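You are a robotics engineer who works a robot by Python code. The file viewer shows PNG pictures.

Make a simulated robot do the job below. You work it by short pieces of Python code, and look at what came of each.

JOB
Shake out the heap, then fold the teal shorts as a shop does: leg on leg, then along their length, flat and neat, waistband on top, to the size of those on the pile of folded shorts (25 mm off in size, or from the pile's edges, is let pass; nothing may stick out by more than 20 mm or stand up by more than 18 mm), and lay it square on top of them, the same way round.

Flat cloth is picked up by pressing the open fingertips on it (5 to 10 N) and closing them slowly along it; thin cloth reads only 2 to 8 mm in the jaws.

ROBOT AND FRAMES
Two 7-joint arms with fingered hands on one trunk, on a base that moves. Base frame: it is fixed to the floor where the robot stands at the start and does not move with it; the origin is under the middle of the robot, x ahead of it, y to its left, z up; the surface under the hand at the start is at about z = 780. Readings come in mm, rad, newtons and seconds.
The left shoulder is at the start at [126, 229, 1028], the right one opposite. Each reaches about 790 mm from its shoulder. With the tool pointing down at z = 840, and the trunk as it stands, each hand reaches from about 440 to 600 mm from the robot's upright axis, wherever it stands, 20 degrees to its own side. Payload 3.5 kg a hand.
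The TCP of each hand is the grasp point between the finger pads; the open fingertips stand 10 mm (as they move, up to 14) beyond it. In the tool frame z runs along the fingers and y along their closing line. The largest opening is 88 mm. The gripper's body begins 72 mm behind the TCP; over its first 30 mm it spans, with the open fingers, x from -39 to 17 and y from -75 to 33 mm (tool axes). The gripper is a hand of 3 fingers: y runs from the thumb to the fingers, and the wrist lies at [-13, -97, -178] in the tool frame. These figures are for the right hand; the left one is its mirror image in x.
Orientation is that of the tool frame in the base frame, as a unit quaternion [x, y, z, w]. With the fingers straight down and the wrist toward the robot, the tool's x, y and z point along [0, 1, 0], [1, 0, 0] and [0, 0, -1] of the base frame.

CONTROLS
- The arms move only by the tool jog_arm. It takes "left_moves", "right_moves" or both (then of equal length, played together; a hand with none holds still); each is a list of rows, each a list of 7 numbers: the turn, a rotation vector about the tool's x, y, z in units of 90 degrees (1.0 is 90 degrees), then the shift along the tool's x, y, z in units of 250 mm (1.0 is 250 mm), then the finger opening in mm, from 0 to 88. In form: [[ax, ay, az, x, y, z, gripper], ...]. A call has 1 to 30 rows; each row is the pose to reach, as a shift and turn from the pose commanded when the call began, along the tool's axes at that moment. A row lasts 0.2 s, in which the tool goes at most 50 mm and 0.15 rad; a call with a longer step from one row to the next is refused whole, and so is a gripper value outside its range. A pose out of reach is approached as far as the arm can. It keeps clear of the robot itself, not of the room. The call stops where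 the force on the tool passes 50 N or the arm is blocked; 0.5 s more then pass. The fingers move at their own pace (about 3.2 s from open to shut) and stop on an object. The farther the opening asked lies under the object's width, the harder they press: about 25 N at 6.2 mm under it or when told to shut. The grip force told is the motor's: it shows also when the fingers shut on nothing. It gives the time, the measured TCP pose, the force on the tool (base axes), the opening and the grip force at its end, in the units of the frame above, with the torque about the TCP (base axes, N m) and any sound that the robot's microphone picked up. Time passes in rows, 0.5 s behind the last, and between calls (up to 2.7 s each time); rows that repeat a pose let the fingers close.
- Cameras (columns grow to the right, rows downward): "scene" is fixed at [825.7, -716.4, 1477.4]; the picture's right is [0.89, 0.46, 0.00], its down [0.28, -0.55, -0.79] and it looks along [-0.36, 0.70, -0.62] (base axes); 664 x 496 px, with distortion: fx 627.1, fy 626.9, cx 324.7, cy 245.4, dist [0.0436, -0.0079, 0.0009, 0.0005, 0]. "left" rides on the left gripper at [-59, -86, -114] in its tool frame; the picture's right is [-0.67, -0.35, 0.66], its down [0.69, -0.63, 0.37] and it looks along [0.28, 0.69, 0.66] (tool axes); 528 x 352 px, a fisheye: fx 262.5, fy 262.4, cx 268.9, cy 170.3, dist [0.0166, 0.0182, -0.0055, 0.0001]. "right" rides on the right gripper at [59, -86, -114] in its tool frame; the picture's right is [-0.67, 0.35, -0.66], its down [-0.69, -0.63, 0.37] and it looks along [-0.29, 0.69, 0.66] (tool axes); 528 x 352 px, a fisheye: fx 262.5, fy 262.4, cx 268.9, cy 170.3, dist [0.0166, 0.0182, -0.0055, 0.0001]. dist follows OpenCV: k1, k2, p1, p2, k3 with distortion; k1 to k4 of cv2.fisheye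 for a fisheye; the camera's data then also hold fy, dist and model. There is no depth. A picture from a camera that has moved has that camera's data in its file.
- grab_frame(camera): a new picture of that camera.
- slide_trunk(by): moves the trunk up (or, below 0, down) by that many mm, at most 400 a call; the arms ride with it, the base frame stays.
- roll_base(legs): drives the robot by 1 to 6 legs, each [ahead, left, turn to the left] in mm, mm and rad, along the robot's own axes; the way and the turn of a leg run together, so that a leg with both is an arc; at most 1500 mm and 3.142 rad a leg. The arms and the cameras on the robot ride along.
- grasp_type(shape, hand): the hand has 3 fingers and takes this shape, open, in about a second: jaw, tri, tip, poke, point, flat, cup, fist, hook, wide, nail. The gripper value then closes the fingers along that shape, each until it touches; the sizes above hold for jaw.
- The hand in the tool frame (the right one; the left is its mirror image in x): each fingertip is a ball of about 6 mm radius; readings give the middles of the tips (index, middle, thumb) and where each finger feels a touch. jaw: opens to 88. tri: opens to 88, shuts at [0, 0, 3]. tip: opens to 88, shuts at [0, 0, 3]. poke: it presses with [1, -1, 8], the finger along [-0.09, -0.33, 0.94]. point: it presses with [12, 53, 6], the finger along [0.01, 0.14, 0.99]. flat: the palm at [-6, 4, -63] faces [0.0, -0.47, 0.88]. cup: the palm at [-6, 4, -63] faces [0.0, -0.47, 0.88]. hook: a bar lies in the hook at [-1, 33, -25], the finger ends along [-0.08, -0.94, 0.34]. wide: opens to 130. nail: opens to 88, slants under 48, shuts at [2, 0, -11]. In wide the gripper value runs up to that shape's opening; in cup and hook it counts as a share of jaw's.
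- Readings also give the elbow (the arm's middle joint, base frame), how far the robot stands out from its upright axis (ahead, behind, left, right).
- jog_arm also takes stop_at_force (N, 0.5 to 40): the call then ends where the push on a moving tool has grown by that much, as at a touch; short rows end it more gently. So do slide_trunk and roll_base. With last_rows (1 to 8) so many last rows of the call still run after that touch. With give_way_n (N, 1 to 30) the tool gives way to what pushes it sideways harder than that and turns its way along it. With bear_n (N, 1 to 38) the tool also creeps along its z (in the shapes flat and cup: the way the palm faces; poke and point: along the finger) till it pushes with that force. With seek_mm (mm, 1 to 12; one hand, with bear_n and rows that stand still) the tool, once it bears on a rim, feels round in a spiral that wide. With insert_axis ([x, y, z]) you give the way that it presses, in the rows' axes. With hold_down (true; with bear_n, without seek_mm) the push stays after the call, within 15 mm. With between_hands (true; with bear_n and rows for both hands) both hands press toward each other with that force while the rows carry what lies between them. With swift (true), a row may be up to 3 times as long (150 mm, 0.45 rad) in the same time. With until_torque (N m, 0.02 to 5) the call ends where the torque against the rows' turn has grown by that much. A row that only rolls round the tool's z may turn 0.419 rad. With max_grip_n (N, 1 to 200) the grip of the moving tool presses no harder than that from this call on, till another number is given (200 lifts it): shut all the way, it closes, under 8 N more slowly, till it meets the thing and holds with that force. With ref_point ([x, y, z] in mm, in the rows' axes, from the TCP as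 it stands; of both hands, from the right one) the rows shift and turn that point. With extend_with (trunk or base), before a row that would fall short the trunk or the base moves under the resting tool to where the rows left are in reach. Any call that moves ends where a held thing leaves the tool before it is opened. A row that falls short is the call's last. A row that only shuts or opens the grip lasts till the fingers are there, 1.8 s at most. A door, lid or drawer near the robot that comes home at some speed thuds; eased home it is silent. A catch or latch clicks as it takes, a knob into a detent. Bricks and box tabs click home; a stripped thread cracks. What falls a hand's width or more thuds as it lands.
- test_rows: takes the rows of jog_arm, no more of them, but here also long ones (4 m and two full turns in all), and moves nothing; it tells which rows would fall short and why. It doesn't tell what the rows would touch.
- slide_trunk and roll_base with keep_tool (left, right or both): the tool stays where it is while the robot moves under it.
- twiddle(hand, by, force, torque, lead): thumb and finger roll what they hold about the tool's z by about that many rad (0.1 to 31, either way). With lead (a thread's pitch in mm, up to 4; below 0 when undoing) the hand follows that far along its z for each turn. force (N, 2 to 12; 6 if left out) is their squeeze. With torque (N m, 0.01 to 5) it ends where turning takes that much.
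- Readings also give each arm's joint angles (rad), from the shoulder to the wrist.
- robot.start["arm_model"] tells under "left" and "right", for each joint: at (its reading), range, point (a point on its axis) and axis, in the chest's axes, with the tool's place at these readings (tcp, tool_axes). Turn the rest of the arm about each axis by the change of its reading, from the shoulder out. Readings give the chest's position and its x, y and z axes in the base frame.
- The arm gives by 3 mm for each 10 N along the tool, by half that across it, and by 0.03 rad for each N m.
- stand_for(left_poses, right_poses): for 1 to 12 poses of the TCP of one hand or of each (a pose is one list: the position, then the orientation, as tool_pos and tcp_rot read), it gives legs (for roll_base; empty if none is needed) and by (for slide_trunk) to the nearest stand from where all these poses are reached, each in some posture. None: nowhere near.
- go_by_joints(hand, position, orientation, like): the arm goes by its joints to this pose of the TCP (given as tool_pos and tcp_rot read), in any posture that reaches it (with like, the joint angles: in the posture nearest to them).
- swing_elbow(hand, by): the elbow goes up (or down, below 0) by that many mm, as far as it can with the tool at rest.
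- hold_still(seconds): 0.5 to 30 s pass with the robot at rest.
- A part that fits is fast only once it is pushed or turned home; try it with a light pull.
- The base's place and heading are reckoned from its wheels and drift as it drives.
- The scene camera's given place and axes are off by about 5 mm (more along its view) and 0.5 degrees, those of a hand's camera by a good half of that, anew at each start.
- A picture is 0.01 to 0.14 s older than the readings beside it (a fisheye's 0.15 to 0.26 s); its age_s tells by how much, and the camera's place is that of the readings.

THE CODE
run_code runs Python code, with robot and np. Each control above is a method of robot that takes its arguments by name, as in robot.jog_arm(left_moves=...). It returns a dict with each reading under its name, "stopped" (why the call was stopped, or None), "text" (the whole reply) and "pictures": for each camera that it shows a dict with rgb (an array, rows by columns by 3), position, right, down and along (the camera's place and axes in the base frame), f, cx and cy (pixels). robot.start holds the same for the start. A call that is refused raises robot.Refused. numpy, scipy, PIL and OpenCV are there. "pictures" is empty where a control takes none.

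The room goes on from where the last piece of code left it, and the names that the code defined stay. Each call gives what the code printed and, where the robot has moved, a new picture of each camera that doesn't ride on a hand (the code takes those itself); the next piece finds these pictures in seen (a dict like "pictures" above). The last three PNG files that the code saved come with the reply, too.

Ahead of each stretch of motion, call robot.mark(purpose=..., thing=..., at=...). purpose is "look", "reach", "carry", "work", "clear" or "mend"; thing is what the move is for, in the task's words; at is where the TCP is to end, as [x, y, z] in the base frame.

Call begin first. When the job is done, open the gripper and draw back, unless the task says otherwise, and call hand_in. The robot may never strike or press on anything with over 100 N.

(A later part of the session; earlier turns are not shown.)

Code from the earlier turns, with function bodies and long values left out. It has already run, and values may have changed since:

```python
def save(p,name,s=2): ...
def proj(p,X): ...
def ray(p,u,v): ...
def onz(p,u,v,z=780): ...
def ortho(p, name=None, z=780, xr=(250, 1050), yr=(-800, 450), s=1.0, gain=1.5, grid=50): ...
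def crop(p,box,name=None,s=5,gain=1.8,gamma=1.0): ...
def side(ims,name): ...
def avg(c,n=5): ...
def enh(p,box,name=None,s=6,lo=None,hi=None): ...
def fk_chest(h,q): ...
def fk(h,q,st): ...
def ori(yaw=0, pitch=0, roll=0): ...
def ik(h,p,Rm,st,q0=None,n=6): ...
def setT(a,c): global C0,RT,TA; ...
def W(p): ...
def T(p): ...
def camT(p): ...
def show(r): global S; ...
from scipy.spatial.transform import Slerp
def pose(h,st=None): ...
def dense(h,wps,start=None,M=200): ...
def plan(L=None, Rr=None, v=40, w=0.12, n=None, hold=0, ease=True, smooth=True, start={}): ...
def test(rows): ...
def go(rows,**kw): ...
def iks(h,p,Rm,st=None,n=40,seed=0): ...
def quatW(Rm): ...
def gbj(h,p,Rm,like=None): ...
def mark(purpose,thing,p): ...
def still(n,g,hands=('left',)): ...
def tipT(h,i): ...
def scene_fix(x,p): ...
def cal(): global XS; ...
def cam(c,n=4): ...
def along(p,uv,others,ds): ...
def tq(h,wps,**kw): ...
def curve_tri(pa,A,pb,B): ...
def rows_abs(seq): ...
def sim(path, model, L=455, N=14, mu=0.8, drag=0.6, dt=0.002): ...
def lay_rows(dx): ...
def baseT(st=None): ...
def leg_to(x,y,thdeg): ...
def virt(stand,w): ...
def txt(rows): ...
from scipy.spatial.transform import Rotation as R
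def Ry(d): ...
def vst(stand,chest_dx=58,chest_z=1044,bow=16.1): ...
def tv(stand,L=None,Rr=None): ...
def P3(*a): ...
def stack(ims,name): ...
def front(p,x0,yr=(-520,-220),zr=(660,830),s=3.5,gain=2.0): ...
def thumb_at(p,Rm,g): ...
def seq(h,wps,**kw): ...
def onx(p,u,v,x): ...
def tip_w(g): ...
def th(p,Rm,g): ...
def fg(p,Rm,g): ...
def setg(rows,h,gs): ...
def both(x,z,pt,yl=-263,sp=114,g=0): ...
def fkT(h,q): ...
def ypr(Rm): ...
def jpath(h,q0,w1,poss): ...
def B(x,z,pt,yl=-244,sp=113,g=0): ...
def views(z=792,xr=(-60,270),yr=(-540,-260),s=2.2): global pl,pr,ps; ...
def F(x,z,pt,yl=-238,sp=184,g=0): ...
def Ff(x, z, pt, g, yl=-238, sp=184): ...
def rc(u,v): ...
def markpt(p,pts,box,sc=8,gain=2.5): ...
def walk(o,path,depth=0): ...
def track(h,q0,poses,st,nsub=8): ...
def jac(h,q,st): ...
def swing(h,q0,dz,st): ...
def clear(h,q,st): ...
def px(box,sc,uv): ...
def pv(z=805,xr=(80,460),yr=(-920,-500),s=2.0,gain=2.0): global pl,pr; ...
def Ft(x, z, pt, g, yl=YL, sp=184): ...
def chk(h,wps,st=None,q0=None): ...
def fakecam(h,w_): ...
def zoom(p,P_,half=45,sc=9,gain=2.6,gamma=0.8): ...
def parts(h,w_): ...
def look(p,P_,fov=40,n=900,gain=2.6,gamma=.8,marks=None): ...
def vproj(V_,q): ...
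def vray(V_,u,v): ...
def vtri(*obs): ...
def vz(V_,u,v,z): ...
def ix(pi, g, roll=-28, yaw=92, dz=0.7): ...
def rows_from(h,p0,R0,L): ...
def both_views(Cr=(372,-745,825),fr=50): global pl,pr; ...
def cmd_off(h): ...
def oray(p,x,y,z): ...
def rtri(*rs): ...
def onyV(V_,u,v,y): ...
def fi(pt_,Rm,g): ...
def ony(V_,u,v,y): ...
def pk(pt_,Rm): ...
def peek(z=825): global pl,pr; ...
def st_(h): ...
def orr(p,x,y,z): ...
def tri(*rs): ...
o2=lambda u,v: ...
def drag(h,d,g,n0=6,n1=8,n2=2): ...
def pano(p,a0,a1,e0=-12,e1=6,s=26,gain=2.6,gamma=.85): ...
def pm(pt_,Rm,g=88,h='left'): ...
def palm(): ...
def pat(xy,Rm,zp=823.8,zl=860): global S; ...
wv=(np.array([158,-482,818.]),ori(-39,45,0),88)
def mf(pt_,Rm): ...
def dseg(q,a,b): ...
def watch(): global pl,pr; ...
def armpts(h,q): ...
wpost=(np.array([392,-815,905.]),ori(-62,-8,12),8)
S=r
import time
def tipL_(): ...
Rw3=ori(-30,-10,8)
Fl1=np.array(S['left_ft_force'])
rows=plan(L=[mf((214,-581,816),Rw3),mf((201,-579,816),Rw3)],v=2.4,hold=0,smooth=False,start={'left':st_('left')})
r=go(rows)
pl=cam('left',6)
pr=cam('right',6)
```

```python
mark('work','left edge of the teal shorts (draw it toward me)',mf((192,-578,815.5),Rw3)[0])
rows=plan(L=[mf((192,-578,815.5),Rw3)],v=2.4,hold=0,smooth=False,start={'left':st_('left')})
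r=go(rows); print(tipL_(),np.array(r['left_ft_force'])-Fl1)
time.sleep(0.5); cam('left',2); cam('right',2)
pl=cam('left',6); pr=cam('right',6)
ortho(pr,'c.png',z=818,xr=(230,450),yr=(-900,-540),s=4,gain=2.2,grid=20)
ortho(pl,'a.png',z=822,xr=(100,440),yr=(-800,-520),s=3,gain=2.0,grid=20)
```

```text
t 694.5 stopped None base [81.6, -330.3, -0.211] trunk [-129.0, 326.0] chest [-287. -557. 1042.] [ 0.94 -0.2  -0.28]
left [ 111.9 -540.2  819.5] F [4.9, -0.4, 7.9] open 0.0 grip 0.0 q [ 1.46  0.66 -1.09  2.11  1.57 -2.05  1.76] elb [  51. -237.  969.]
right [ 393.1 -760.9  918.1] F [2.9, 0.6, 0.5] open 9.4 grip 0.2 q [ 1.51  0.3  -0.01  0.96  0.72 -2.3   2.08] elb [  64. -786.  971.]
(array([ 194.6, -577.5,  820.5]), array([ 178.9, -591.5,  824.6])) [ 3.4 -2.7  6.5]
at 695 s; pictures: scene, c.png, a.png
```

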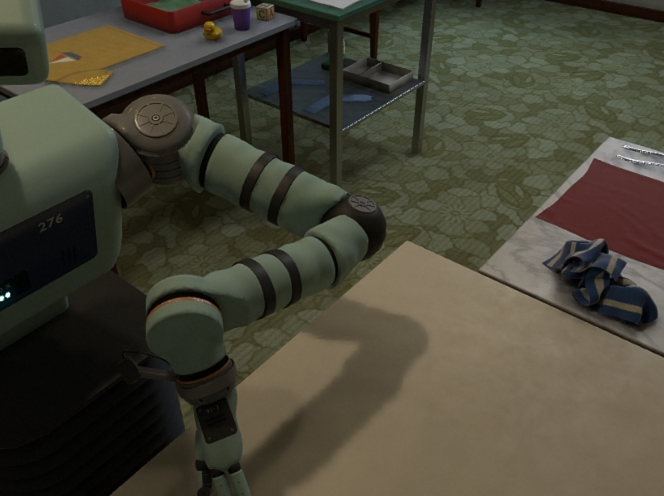

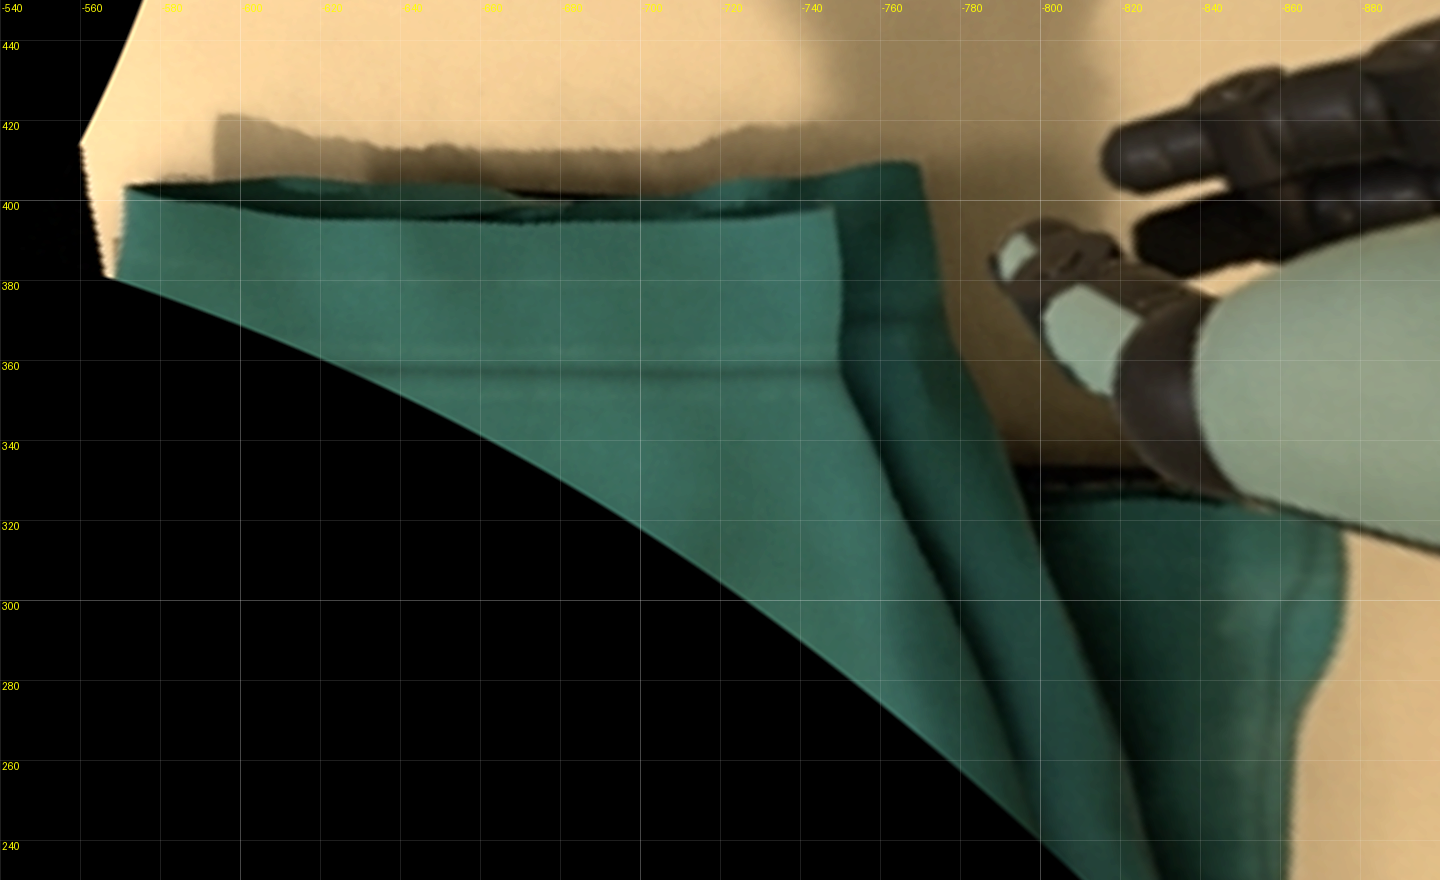

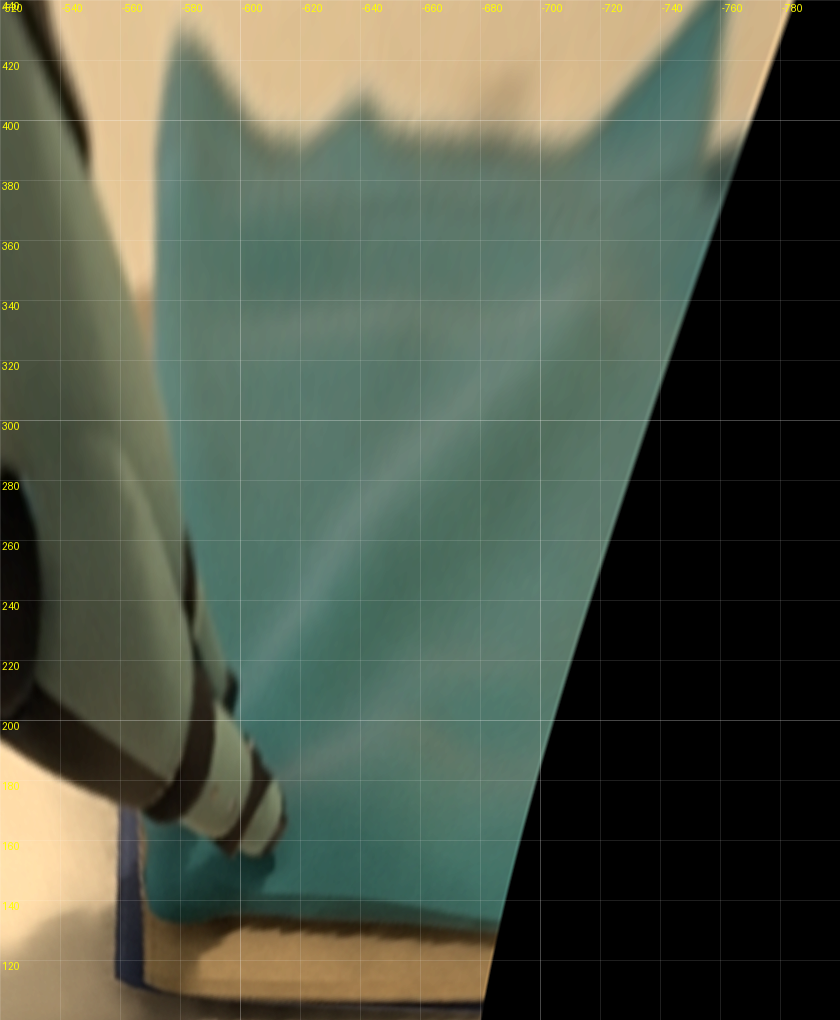

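```python
K49=(pl,pr)
print(np.round(armpts('right',S['right_joint angles'])))
Rs3=ori(-68,-10,-8)
Lw=[mf((195,-580,850),Rw3),mf((195,-640,872),ori(-40,-10,4)),mf((195,-770,872),ori(-60,-10,-5)),mf((195,-820,856),Rs3),mf((195,-820,817),Rs3),mf((183,-820,817),Rs3)]
q=chk('left',Lw); print(np.round(armpts('left',q)))
for w_ in Lw[-3:]:
    print(w_[0].round(), (w_[0]+w_[1]@np.array([-59,-86,-114])).round(), (w_[0]+w_[1]@np.array([13,-97,-178])).round())
```

```text
[[-252. -729. 1033.]
 [-228. -791. 1045.]
 [-142. -792. 1015.]
 [  66. -786.  971.]
 [ 156. -769.  998.]
 [ 311. -721. 1105.]
 [ 333. -740. 1058.]]
left j4 [2.1, 1.96, 1.47, 1.17, 1.15, 1.22] table [142.0, 137.0, 118.0, 120.0, 97.0, 93.0]  err 0 q [ 1.51  0.06 -0.84  1.22  1.59 -1.65  0.6 ]
[[-252. -383. 1033.]
 [-228. -321. 1044.]
 [-147. -340. 1009.]
 [  41. -409.  939.]
 [  94. -489.  950.]
 [ 153. -665. 1006.]
 [ 156. -691.  958.]]
[ 153. -740.  857.] [  91. -695.  991.] [ 165. -665. 1045.]
[ 153. -740.  818.] [  91. -695.  952.] [ 165. -665. 1006.]
[ 141. -740.  818.] [  79. -695.  952.] [ 153. -665. 1006.]
at 695 s; pictures: none, as the robot has not moved
```

```python
Pr_=armpts('right',S['right_joint angles'])
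def dR(q,P=Pr_): return min(dseg(q,P[3],P[5]),dseg(q,P[1],P[3]),dseg(q,P[5],P[6]),dseg(q,P[6],pose('right')[0]))
for Rs3 in (ori(-88,-4,12),ori(-90,0,14),ori(-80,-4,12)):
    Lw=[mf((195,-580,850),Rw3),mf((197,-640,868),ori(-50,-8,9)),mf((200,-770,866),ori(-80,-5,11)),mf((200,-814,852),Rs3),mf((200,-814,817),Rs3),mf((188,-814,817),Rs3)]
    q=chk('left',Lw)
    for w_ in Lw[-4:]:
        c_=w_[0]+w_[1]@np.array([-59,-86,-114]); wr=w_[0]+w_[1]@np.array([13,-97,-178]); kn=w_[0]+w_[1]@np.array([0,20,-90])
        print('   ',w_[0].round(),c_.round(),wr.round(),round(dR(c_)),round(dR(wr)),round(dR(kn)))
    w_=Lw[-2]; print('   tips',[(w_[0]+w_[1]@np.array(v)).round(1).tolist() for v in ([-8.1,80.6,-20.9],[8.7,89.2,-17.2],[-33.6,47.7,-40.2])])
```

```text
left j4 [2.1, 1.99, 1.51, 1.29, 1.26, 1.32] table [142.0, 121.0, 100.0, 99.0, 80.0, 76.0]  err 0 q [ 1.44  0.13 -0.86  1.32  1.4  -1.49  0.09]
    [ 177. -683.  856.] [  84. -622.  964.] [ 141. -607. 1041.] 157 154 91
    [ 190. -724.  841.] [ 105. -649.  945.] [ 162. -641. 1024.] 134 116 91
    [ 190. -724.  806.] [ 105. -649.  910.] [ 162. -641.  989.] 150 124 122
    [ 178. -724.  806.] [  93. -649.  910.] [ 150. -641.  989.] 149 125 117
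   tips [[181.9, -806.6, 818.8], [199.5, -814.3, 818.1], [151.4, -776.2, 834.6]]
left j4 [2.1, 1.99, 1.51, 1.31, 1.29, 1.35] table [142.0, 121.0, 100.0, 84.0, 66.0, 62.0]  err 0 q [ 1.38  0.14 -0.84  1.35  1.36 -1.4  -0.03]
    [ 177. -683.  856.] [  84. -622.  964.] [ 141. -607. 1041.] 157 154 91
    [ 195. -725.  834.] [ 110. -639.  931.] [ 165. -628. 1010.] 150 130 98
    [ 195. -725.  799.] [ 110. -639.  896.] [ 165. -628.  975.] 167 141 129
    [ 183. -725.  799.] [  98. -639.  896.] [ 153. -628.  975.] 166 141 124
   tips [[182.2, -805.6, 817.6], [199.4, -814.2, 818.1], [152.8, -772.7, 830.2]]
left j4 [2.1, 1.99, 1.51, 1.37, 1.35, 1.4] table [142.0, 121.0, 100.0, 97.0, 78.0, 74.0]  err 0 q [ 1.43  0.14 -0.91  1.4   1.31 -1.51  0.33]
    [ 177. -683.  856.] [  84. -622.  964.] [ 141. -607. 1041.] 157 154 91
    [ 178. -727.  841.] [  83. -664.  945.] [ 138. -648. 1024.] 122 115 87
    [ 178. -727.  806.] [  83. -664.  910.] [ 138. -648.  989.] 136 119 118
    [ 166. -727.  806.] [  71. -664.  910.] [ 126. -648.  989.] 136 121 113
   tips [[181.0, -809.2, 818.8], [199.5, -814.4, 818.1], [146.6, -783.3, 834.6]]
at 695 s; pictures: none, as the robot has not moved
```

```python
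Rs3=ori(-89,-2,13)
pL,RL0=st_('left'); tipL=pL+RL0@np.array([9,89,-16]); print(tipL)
Lw=[mf(tipL+[2,-1,32],Rw3),mf((197,-630,862),ori(-50,-7,9)),mf((199,-750,860),ori(-78,-3,12)),mf((200,-812,852),Rs3)]
Rwps=[(np.array([393,-772,918.]),wpost[1],8),(np.array([392,-798,918.]),wpost[1],8),(np.array([392,-818,918.]),wpost[1],8),(np.array([392,-818,918.]),wpost[1],8)]
rows=plan(L=Lw,Rr=Rwps,v=22,w=0.11,start={'left':st_('left')})
t=robot.test_rows(**rows)['text']; print(len(rows['left_moves']),t[:30]); assert 'short' not in t
mark('reach','right flank of the teal shorts',Lw[-1][0])
r=go(rows)
time.sleep(0.6); cam('left',3); cam('right',3)
pl=cam('left',6); pr=cam('right',6); print(pl['position'].round(),pr['position'].round(),tipL_())
ortho(pr,'c.png',z=818,xr=(230,450),yr=(-900,-540),s=4,gain=2.2,grid=20)
ortho(pl,'a.png',z=826,xr=(90,330),yr=(-900,-600),s=3.5,gain=2.2,grid=20)
```

```text
[ 191.66966096 -577.8582203   816.13770695]
15 every row is in reach
left fin
t 698.6 stopped None base [81.6, -330.3, -0.211] trunk [-129.0, 326.0] chest [-286. -558. 1042.] [ 0.94 -0.2  -0.28]
left [ 191.3 -723.8  835.5] F [-1.3, 1.9, 0.4] open 80.6 grip 0.0 q [ 1.5   0.16 -0.83  1.31  1.49 -1.5   0.05] elb [  49. -381.  943.]
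right [ 391.3 -818.2  918.1] F [3.3, 0.8, 1.6] open 9.4 grip 0.1 q [ 1.46  0.41 -0.    1.02  0.79 -2.28  2.01] elb [  61. -824.  964.]
[ 109. -644.  938.] [ 387. -744. 1053.] (array([ 198.1, -813.3,  848.2]), array([ 178.2, -805.5,  850.2]))
at 699 s; pictures: scene, c.png, a.png
```

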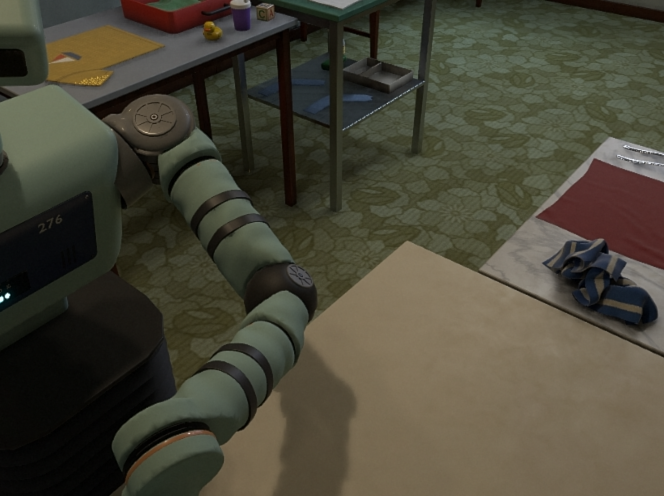

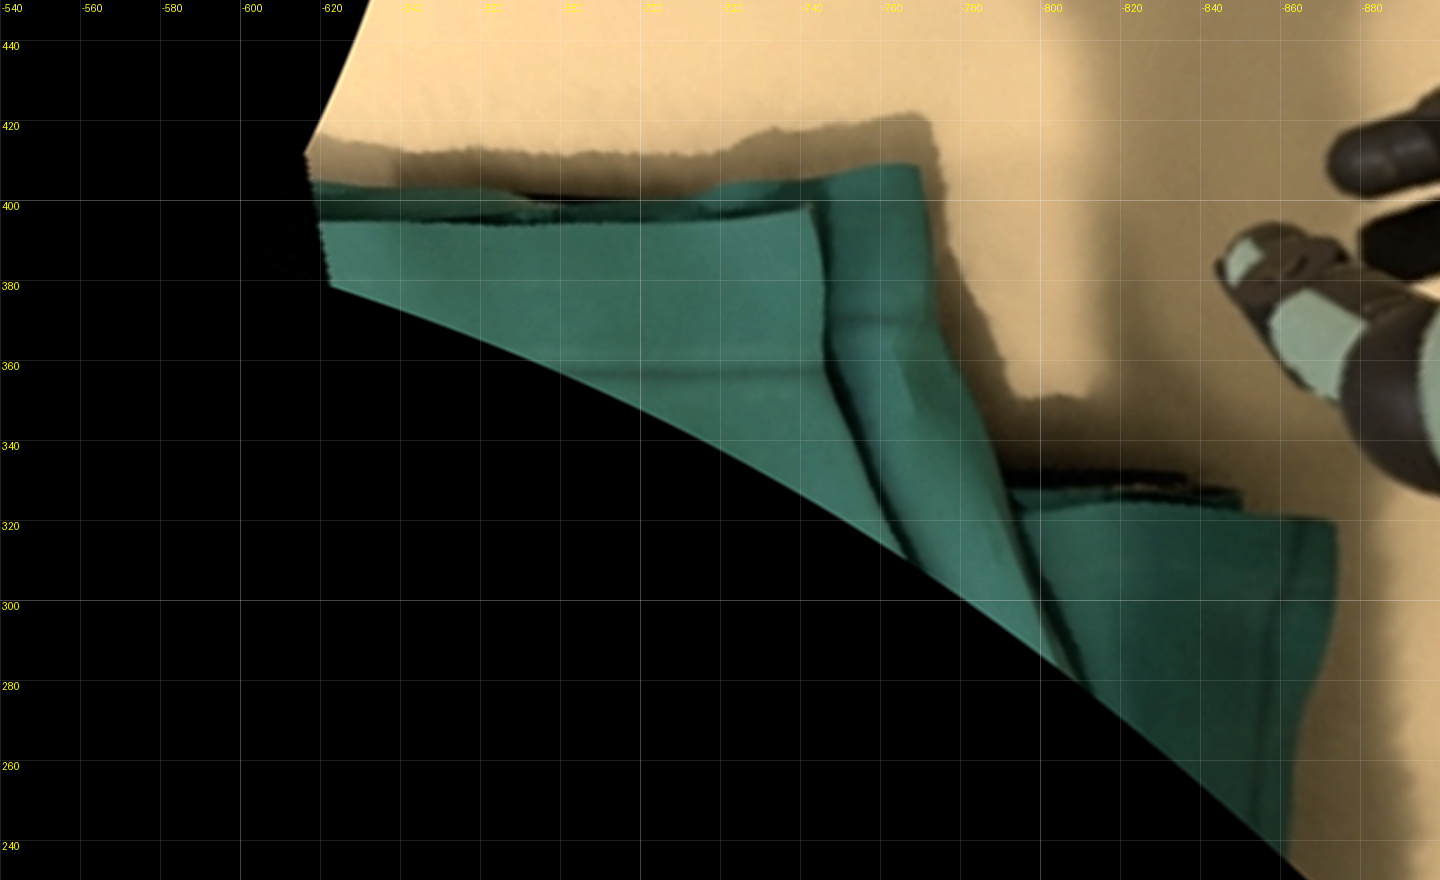

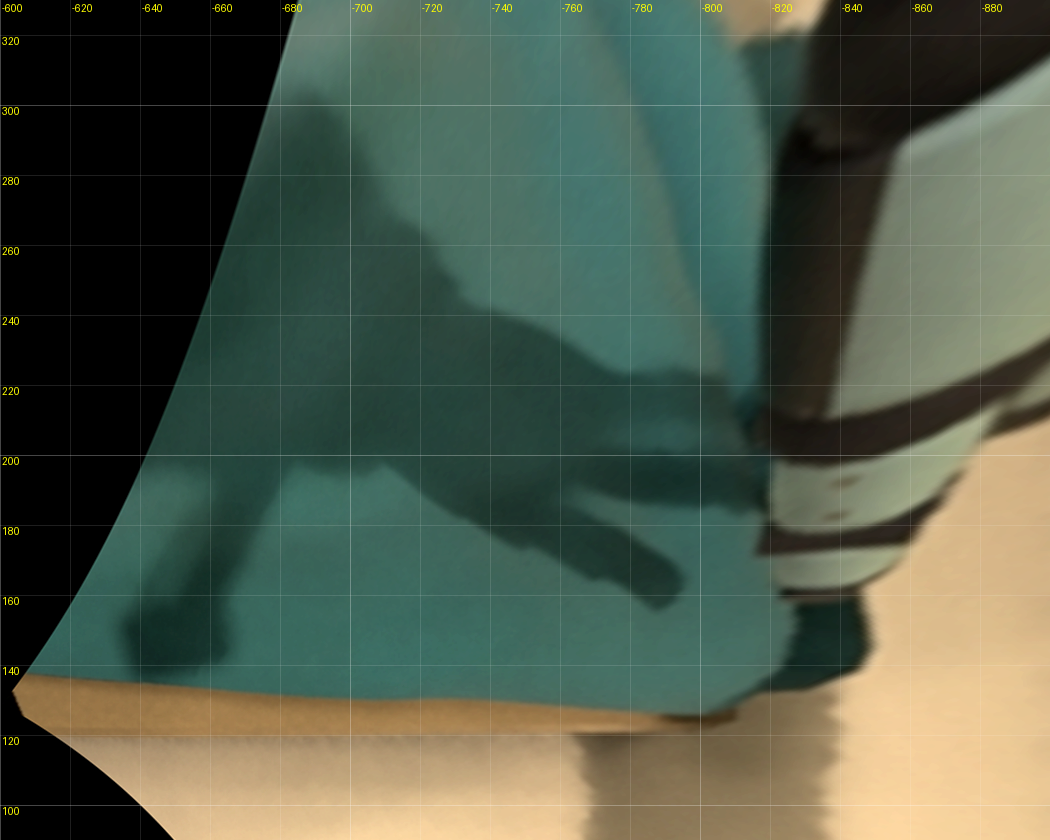

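```python
K50=(pl,pr); Fl1=np.array(S['left_ft_force'])
mark('work','right flank of the teal shorts (draw it toward me)',mf((190,-814,816),Rs3)[0])
rows=plan(L=[mf((202,-814,836),Rs3),mf((202,-814,817),Rs3)],v=8,hold=1,start={'left':st_('left')})
r=go(rows); print(tipL_(),np.array(r['left_ft_force'])-Fl1)
```

```text
t 700.7 stopped None base [81.6, -330.3, -0.211] trunk [-129.0, 326.0] chest [-287. -557. 1042.] [ 0.94 -0.2  -0.28]
left [ 194.5 -724.   805.2] F [-0.4, 4.0, 7.4] open 0.0 grip 0.0 q [ 1.43  0.15 -0.85  1.31  1.4  -1.4  -0.01] elb [  41. -377.  921.]
right [ 390.9 -817.4  918.2] F [3.4, 1.8, 1.2] open 9.4 grip 0.1 q [ 1.46  0.41 -0.01  1.02  0.79 -2.28  2.  ] elb [  61. -824.  965.]
(array([ 202.1, -813.6,  822.7]), array([ 182.4, -806.2,  824. ])) [0.9 2.1 7. ]
at 701 s; pictures: scene
```

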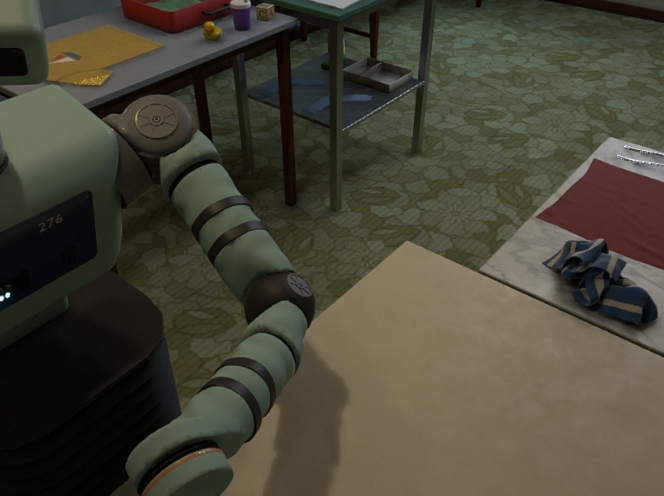

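```python
rows=plan(L=[mf((189,-814,816.5),Rs3)],v=2.4,hold=0,smooth=False,start={'left':st_('left')})
r=go(rows); print(tipL_(),np.array(r['left_ft_force'])-Fl1)
time.sleep(0.6); cam('left',3); cam('right',3)
pl=cam('left',6); pr=cam('right',6)
ortho(pr,'c.png',z=818,xr=(230,450),yr=(-900,-540),s=4,gain=2.2,grid=20)
ortho(pl,'a.png',z=826,xr=(90,330),yr=(-900,-600),s=3.5,gain=2.2,grid=20)
```

```text
t 702.8 stopped None base [81.6, -330.3, -0.211] trunk [-129.0, 326.0] chest [-287. -557. 1042.] [ 0.94 -0.2  -0.28]
left [ 182.7 -723.6  806.9] F [3.5, 0.1, 8.1] open 80.6 grip 0.0 q [ 1.42  0.16 -0.87  1.36  1.39 -1.44  0.06] elb [  41. -375.  921.]
right [ 390.9 -817.4  918.2] F [2.7, 0.7, 1.1] open 9.4 grip 0.0 q [ 1.46  0.41 -0.    1.02  0.79 -2.28  2.01] elb [  61. -824.  964.]
(array([ 190.2, -813.1,  822.2]), array([ 172.7, -804. ,  823.6])) [ 4.8 -1.8  7.7]
at 703 s; pictures: scene, c.png, a.png
```

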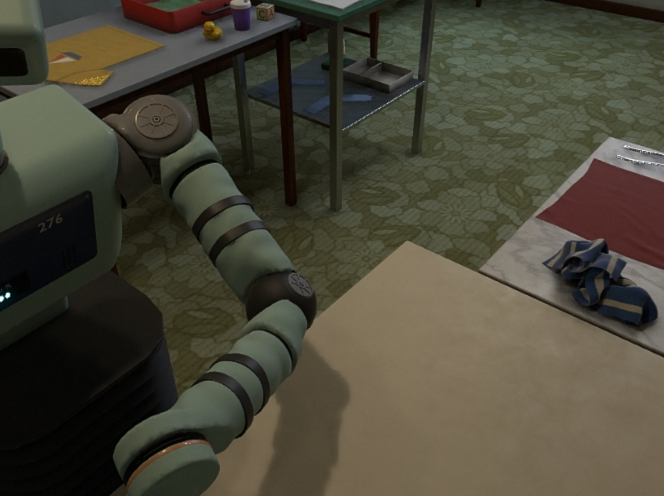

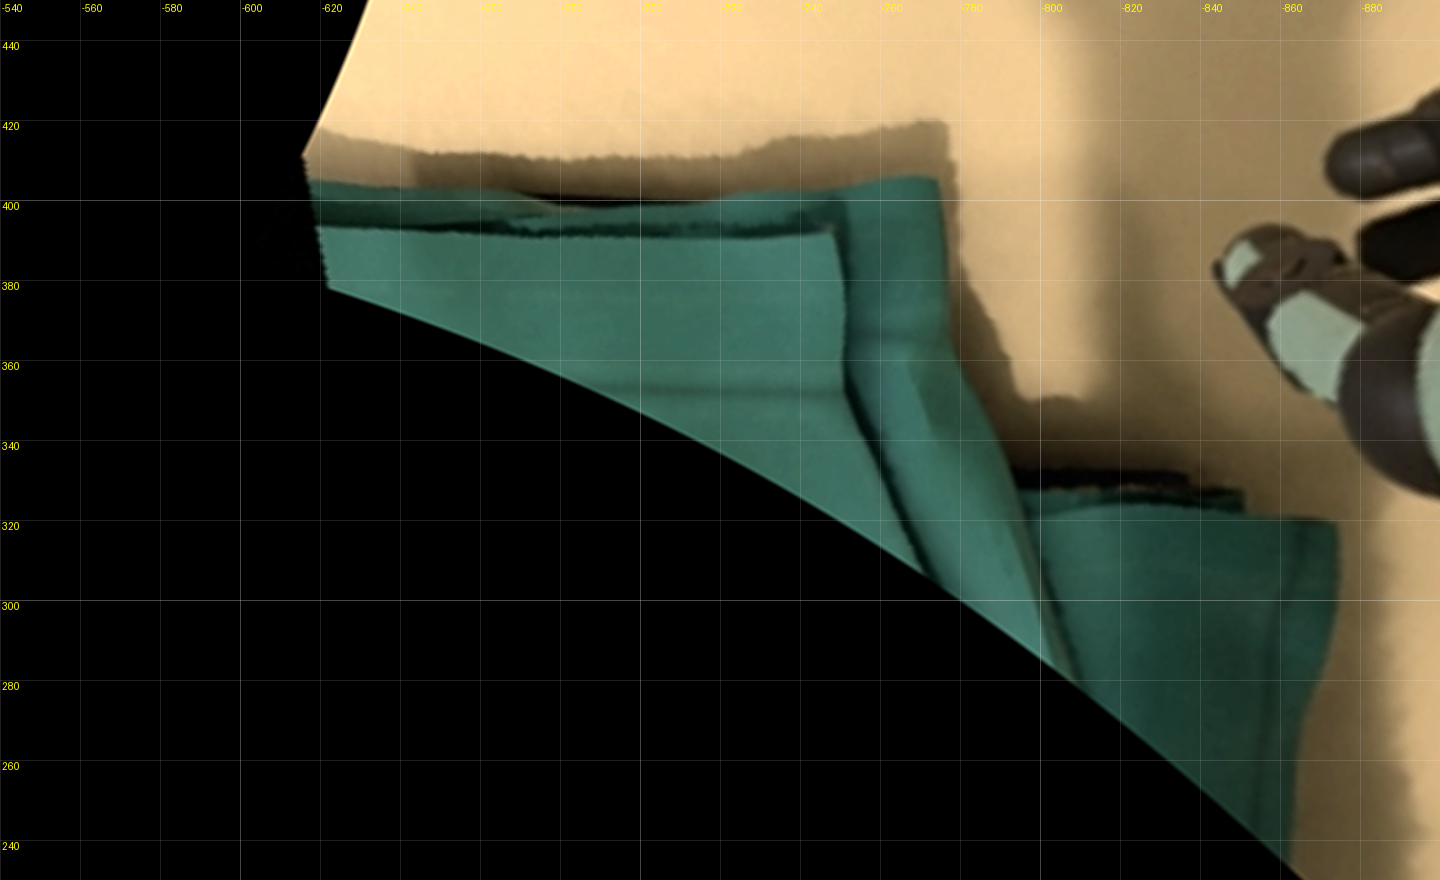

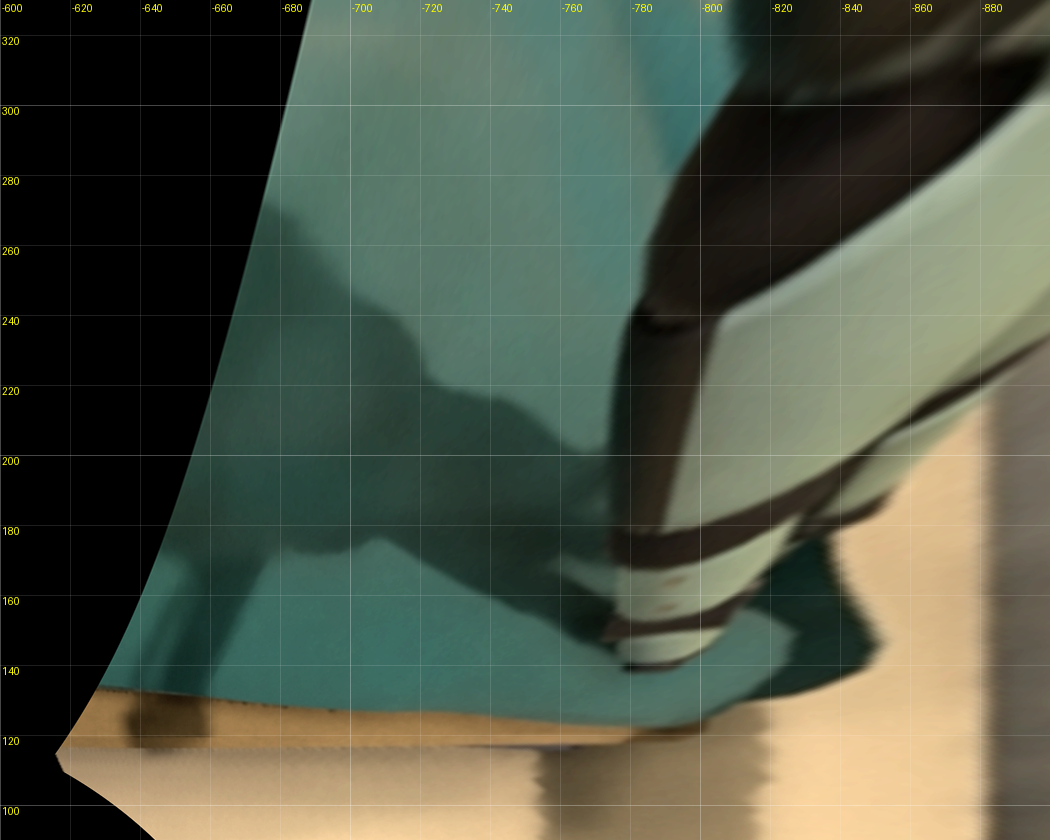

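```python
K51=(pl,pr)
pL,RL0=st_('left'); tipL=pL+RL0@np.array([9,89,-16])
Lw=[mf(tipL+[1,1,36],Rs3),mf((195,-745,864),ori(-80,0,12)),mf((203,-620,880),ori(-58,14,7)),mf((206,-540,897),ori(-44,35,2)),(np.array(wv[0],float),wv[1],88)]
for w_ in Lw: print(w_[0].round(),(w_[0]+w_[1]@np.array([-59,-86,-114])).round())
rows=plan(L=Lw,v=24,w=0.11,start={'left':st_('left')})
t=robot.test_rows(**rows)['text']; print(len(rows['left_moves']),t[:30]); assert 'short' not in t
chk('left',Lw)
mark('clear','teal shorts',Lw[-1][0])
r=go(rows)
time.sleep(0.6); cam('left',3); cam('right',3)
pl=cam('left',8); pr=cam('right',6); print(pl['position'].round(),pr['position'].round())
pano(pl,-10,-78,e0=-8,e1=4).save('a.png')
ortho(pr,'c.png',z=818,xr=(230,450),yr=(-900,-540),s=4,gain=2.2,grid=20)
```

```text
[ 182. -723.  838.] [  97. -643.  938.]
[ 174. -658.  846.] [  79. -588.  946.]
[ 156. -552.  842.] [  38. -495.  924.]
[ 155. -501.  833.] [  16. -450.  875.]
[ 158. -482.  818.] [  11. -439.  838.]
17 every row is in reach
left fin
left j4 [1.36, 1.66, 2.12, 2.28, 2.25] table [91.0, 77.0, 25.0, 34.0, 23.0]  err 0 q [ 0.38  0.6  -0.39  2.25  0.56 -0.68  0.41]
t 707.4 stopped None base [81.6, -330.3, -0.211] trunk [-129.0, 326.0] chest [-287. -557. 1042.] [ 0.94 -0.2  -0.28]
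left [ 161.9 -480.6  826. ] F [0.2, -0.6, 0.8] open 0.0 grip 0.1 q [ 0.39  0.59 -0.36  2.27  0.63 -0.74  0.36] elb [-178. -168.  778.]
right [ 391.1 -816.9  918.1] F [3.2, 2.1, 1.8] open 9.4 grip 0.0 q [ 1.46  0.41 -0.01  1.02  0.79 -2.28  2.  ] elb [  61. -824.  965.]
[  15. -436.  846.] [ 387. -742. 1053.]
at 707 s; pictures: scene, a.png, c.png
```

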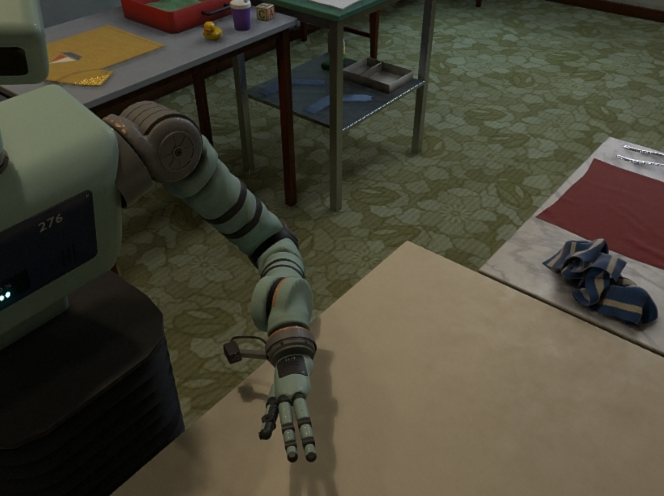

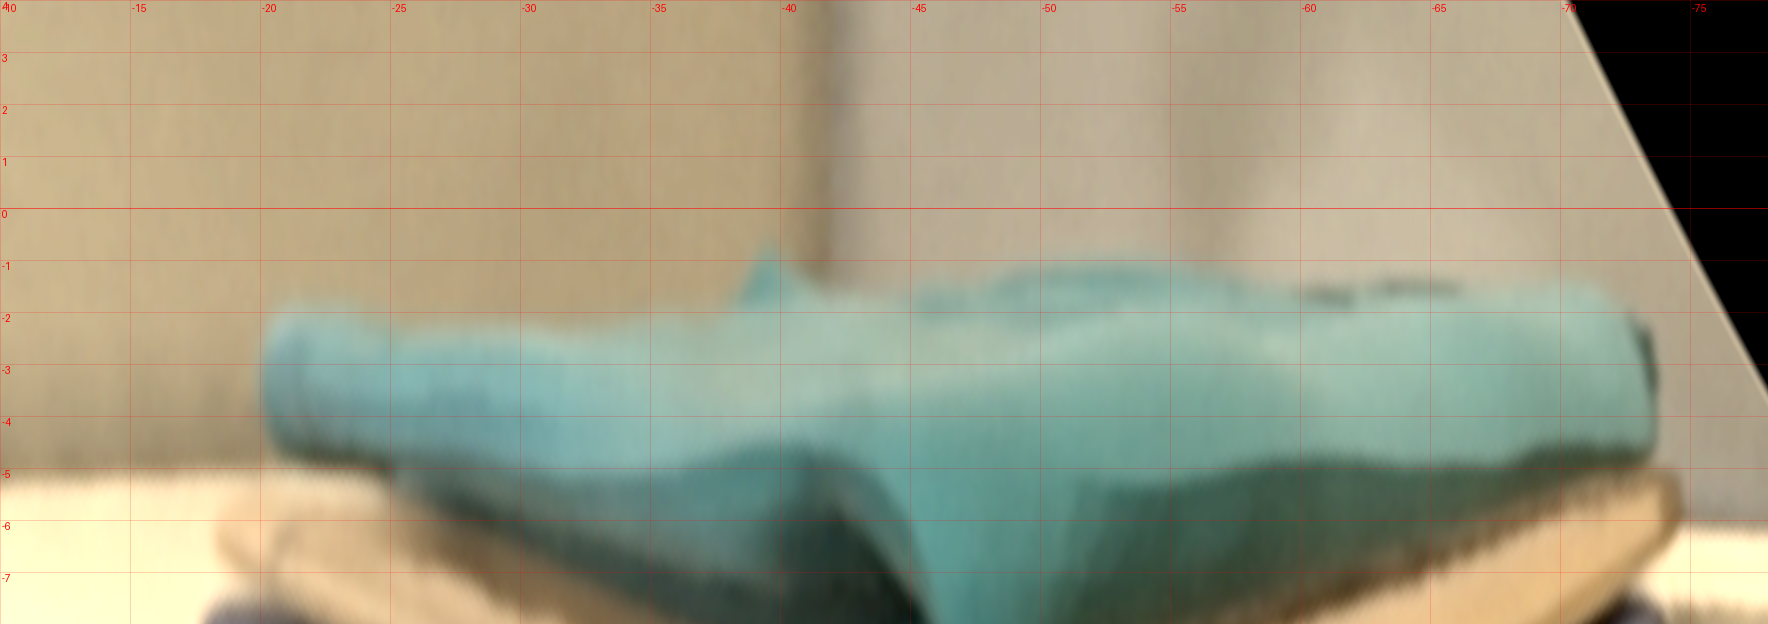

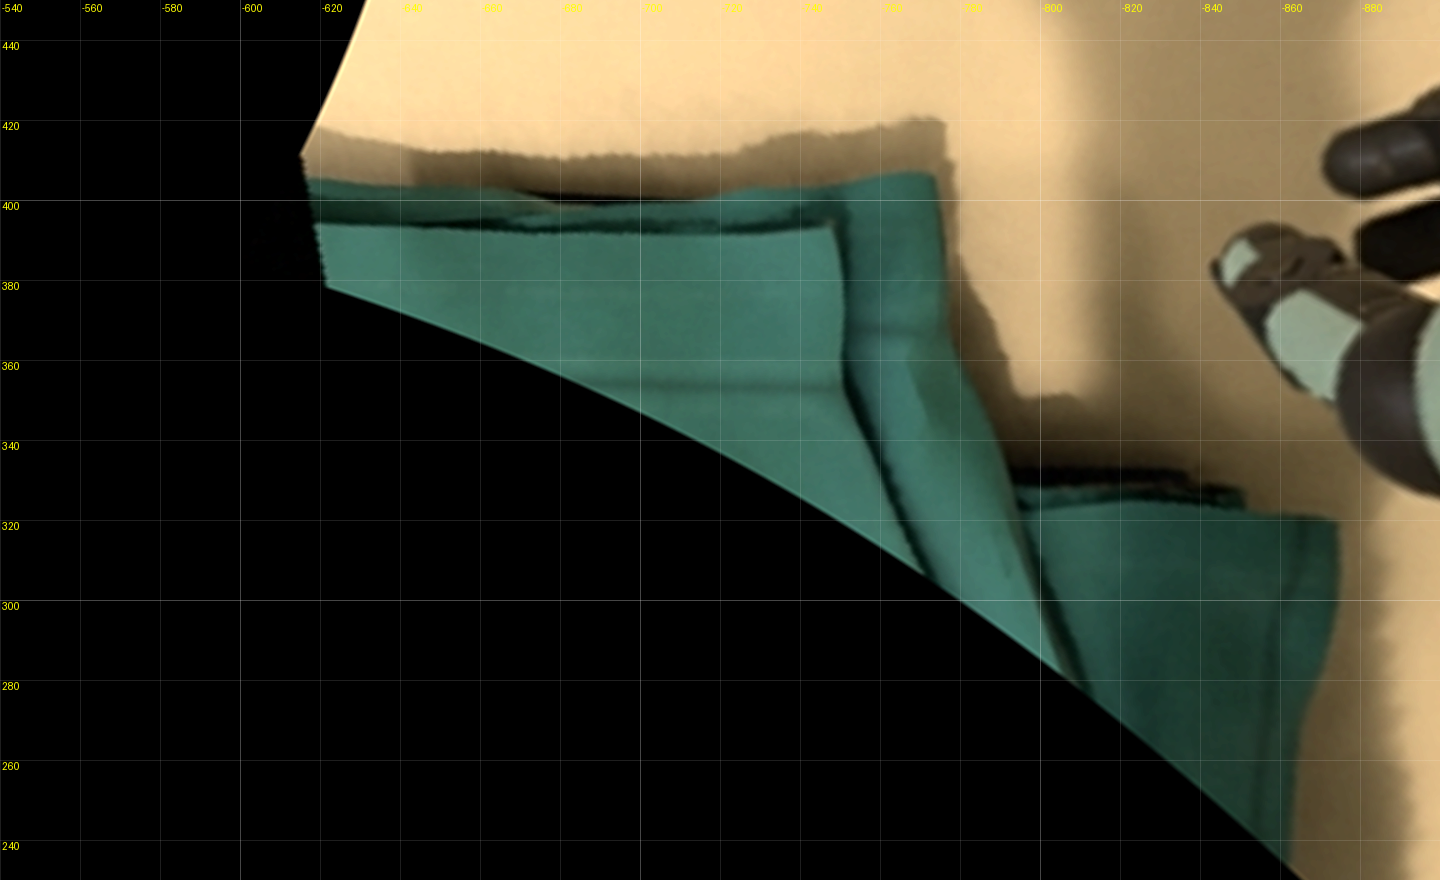

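```python
K52=(pl,pr)
for P_,o in (((294,-795),(10,-3,3)),((294,-795),(20,0,8)),((294,-795),(-20,-3,6)),((294,-795),(-40,-3,6)),((294,-795),(-62,-3,3)),((294,-795),(-62,-3,-6)),((294,-795),(20,-10,0))):
    Rn=ori(*o); Rh_=Slerp([0,1],R.from_matrix([wpost[1],Rn]))(0.6).as_matrix()
    wp=[(np.array([340,-806,895.]),Rh_,8),(np.array([P_[0],P_[1],860.]),Rn,8),(np.array([*P_,824.]),Rn,8)]
    print(P_,o,end=' '); q=chk('right',wp); print('    ',armpts('right',q)[[3,5]].round().tolist())
```

```text
(294, -795) (10, -3, 3) right j4 [1.44, 1.62, 1.61] table [57.0, 23.0, 8.0] ('wall', [91.0, 65.0, 66.0]) err 0 q [ 0.96  0.52 -0.02  1.61  1.22 -2.    0.83]
     [[-20.0, -900.0, 851.0], [212.0, -832.0, 1006.0]]
(294, -795) (20, 0, 8) right j4 [1.46, 1.58, 1.56] table [53.0, 21.0, 7.0] ('wall', [79.0, 56.0, 60.0]) err 0 q [ 0.94  0.53  0.06  1.56  1.35 -1.91  0.61]
     [[-26.0, -906.0, 848.0], [216.0, -863.0, 998.0]]
(294, -795) (-20, -3, 6) right j4 [1.43, 1.68, 1.67] table [54.0, 10.0, -1.0] ('wall', [114.0, 93.0, 85.0]) err 0 q [ 0.96  0.46 -0.06  1.67  1.01 -2.16  1.43]
     [[-20.0, -881.0, 842.0], [201.0, -795.0, 1004.0]]
(294, -795) (-40, -3, 6) right j4 [1.39, 1.65, 1.64] table [56.0, 6.0, -5.0] ('wall', [134.0, 130.0, 114.0]) err 0 q [ 1.    0.37 -0.07  1.64  0.89 -2.38  1.82]
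     [[-12.0, -852.0, 840.0], [207.0, -763.0, 1004.0]]
(294, -795) (-62, -3, 3) right j4 [1.28, 1.5, 1.49] table [66.0, 17.0, 2.0] ('wall', [162.0, 169.0, 168.0]) err 0 q [ 1.09  0.2   0.01  1.49  0.75 -2.66  2.19]
     [[3.0, -798.0, 848.0], [233.0, -728.0, 1006.0]]
(294, -795) (-62, -3, -6) right j4 [1.18, 1.34, 1.33] table [81.0, 36.0, 21.0] ('wall', [170.0, 170.0, 169.0]) err 0 q [ 1.17  0.16  0.04  1.33  0.74 -2.78  2.19]
     [[17.0, -780.0, 867.0], [259.0, -715.0, 1007.0]]
(294, -795) (20, -10, 0) right j4 [1.35, 1.49, 1.48] table [70.0, 39.0, 21.0] ('wall', [96.0, 78.0, 80.0]) err 0 q [ 1.05  0.5  -0.01  1.48  1.33 -2.15  0.7 ]
     [[-1.0, -886.0, 867.0], [238.0, -829.0, 1016.0]]
at 707 s; pictures: none, as the robot has not moved
```

```python
Rn=ori(15,-16,0); Rh_=Slerp([0,1],R.from_matrix([wpost[1],Rn]))
P0=np.array([282,-796.])
wp=[(np.array([350,-812,902.]),Rh_(0.4).as_matrix(),8),fi((*(P0+[12,0]),868),Rh_(0.88).as_matrix(),8),fi((*P0,848),Rn,8)]
wp2=[fi((*P0,834),Rn,8),fi((*P0,819.5),Rn,8)]
q=chk('right',wp+wp2); print(armpts('right',q)[[3,5]].round().tolist())
rows=plan(Rr=wp,v=22,w=0.12); t=robot.test_rows(**rows)['text']; print(t[:30]); assert 'short' not in t
mark('reach','right flank of the teal shorts',wp[-1][0])
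r=go(rows); Fr1=np.array(r['right_ft_force'])
time.sleep(0.5); cam('right',2); pr=cam('right',5); pl=cam('left',5)
ortho(pr,'c.png',z=832,xr=(180,420),yr=(-900,-680),s=4,gain=2.2,grid=20)
pano(pl,-10,-78,e0=-8,e1=4).save('a.png')
```

```text
right j4 [1.26, 1.49, 1.51, 1.51, 1.51] table [81.0, 41.0, 29.0, 22.0, 14.0] ('wall', [115.0, 103.0, 100.0, 101.0, 101.0]) err 0 q [ 1.06  0.42  0.06  1.51  1.38 -2.44  0.92]
[[2.0, -865.0, 860.0], [234.0, -820.0, 1023.0]]
every row is in reach
right fi
t 711.1 stopped None base [81.6, -330.3, -0.211] trunk [-129.0, 326.0] chest [-288. -557. 1043.] [ 0.94 -0.2  -0.28]
left [ 161.9 -480.7  826. ] F [0.1, -0.8, 0.5] open 0.0 grip 0.1 q [ 0.39  0.59 -0.36  2.26  0.64 -0.74  0.36] elb [-178. -168.  778.]
right [ 272.4 -796.5  853.6] F [3.5, 1.0, 3.9] open 9.4 grip 0.1 q [ 1.1   0.53 -0.04  1.53  1.57 -2.48  1.06] elb [   9. -890.  884.]
at 711 s; pictures: scene, c.png, a.png
```

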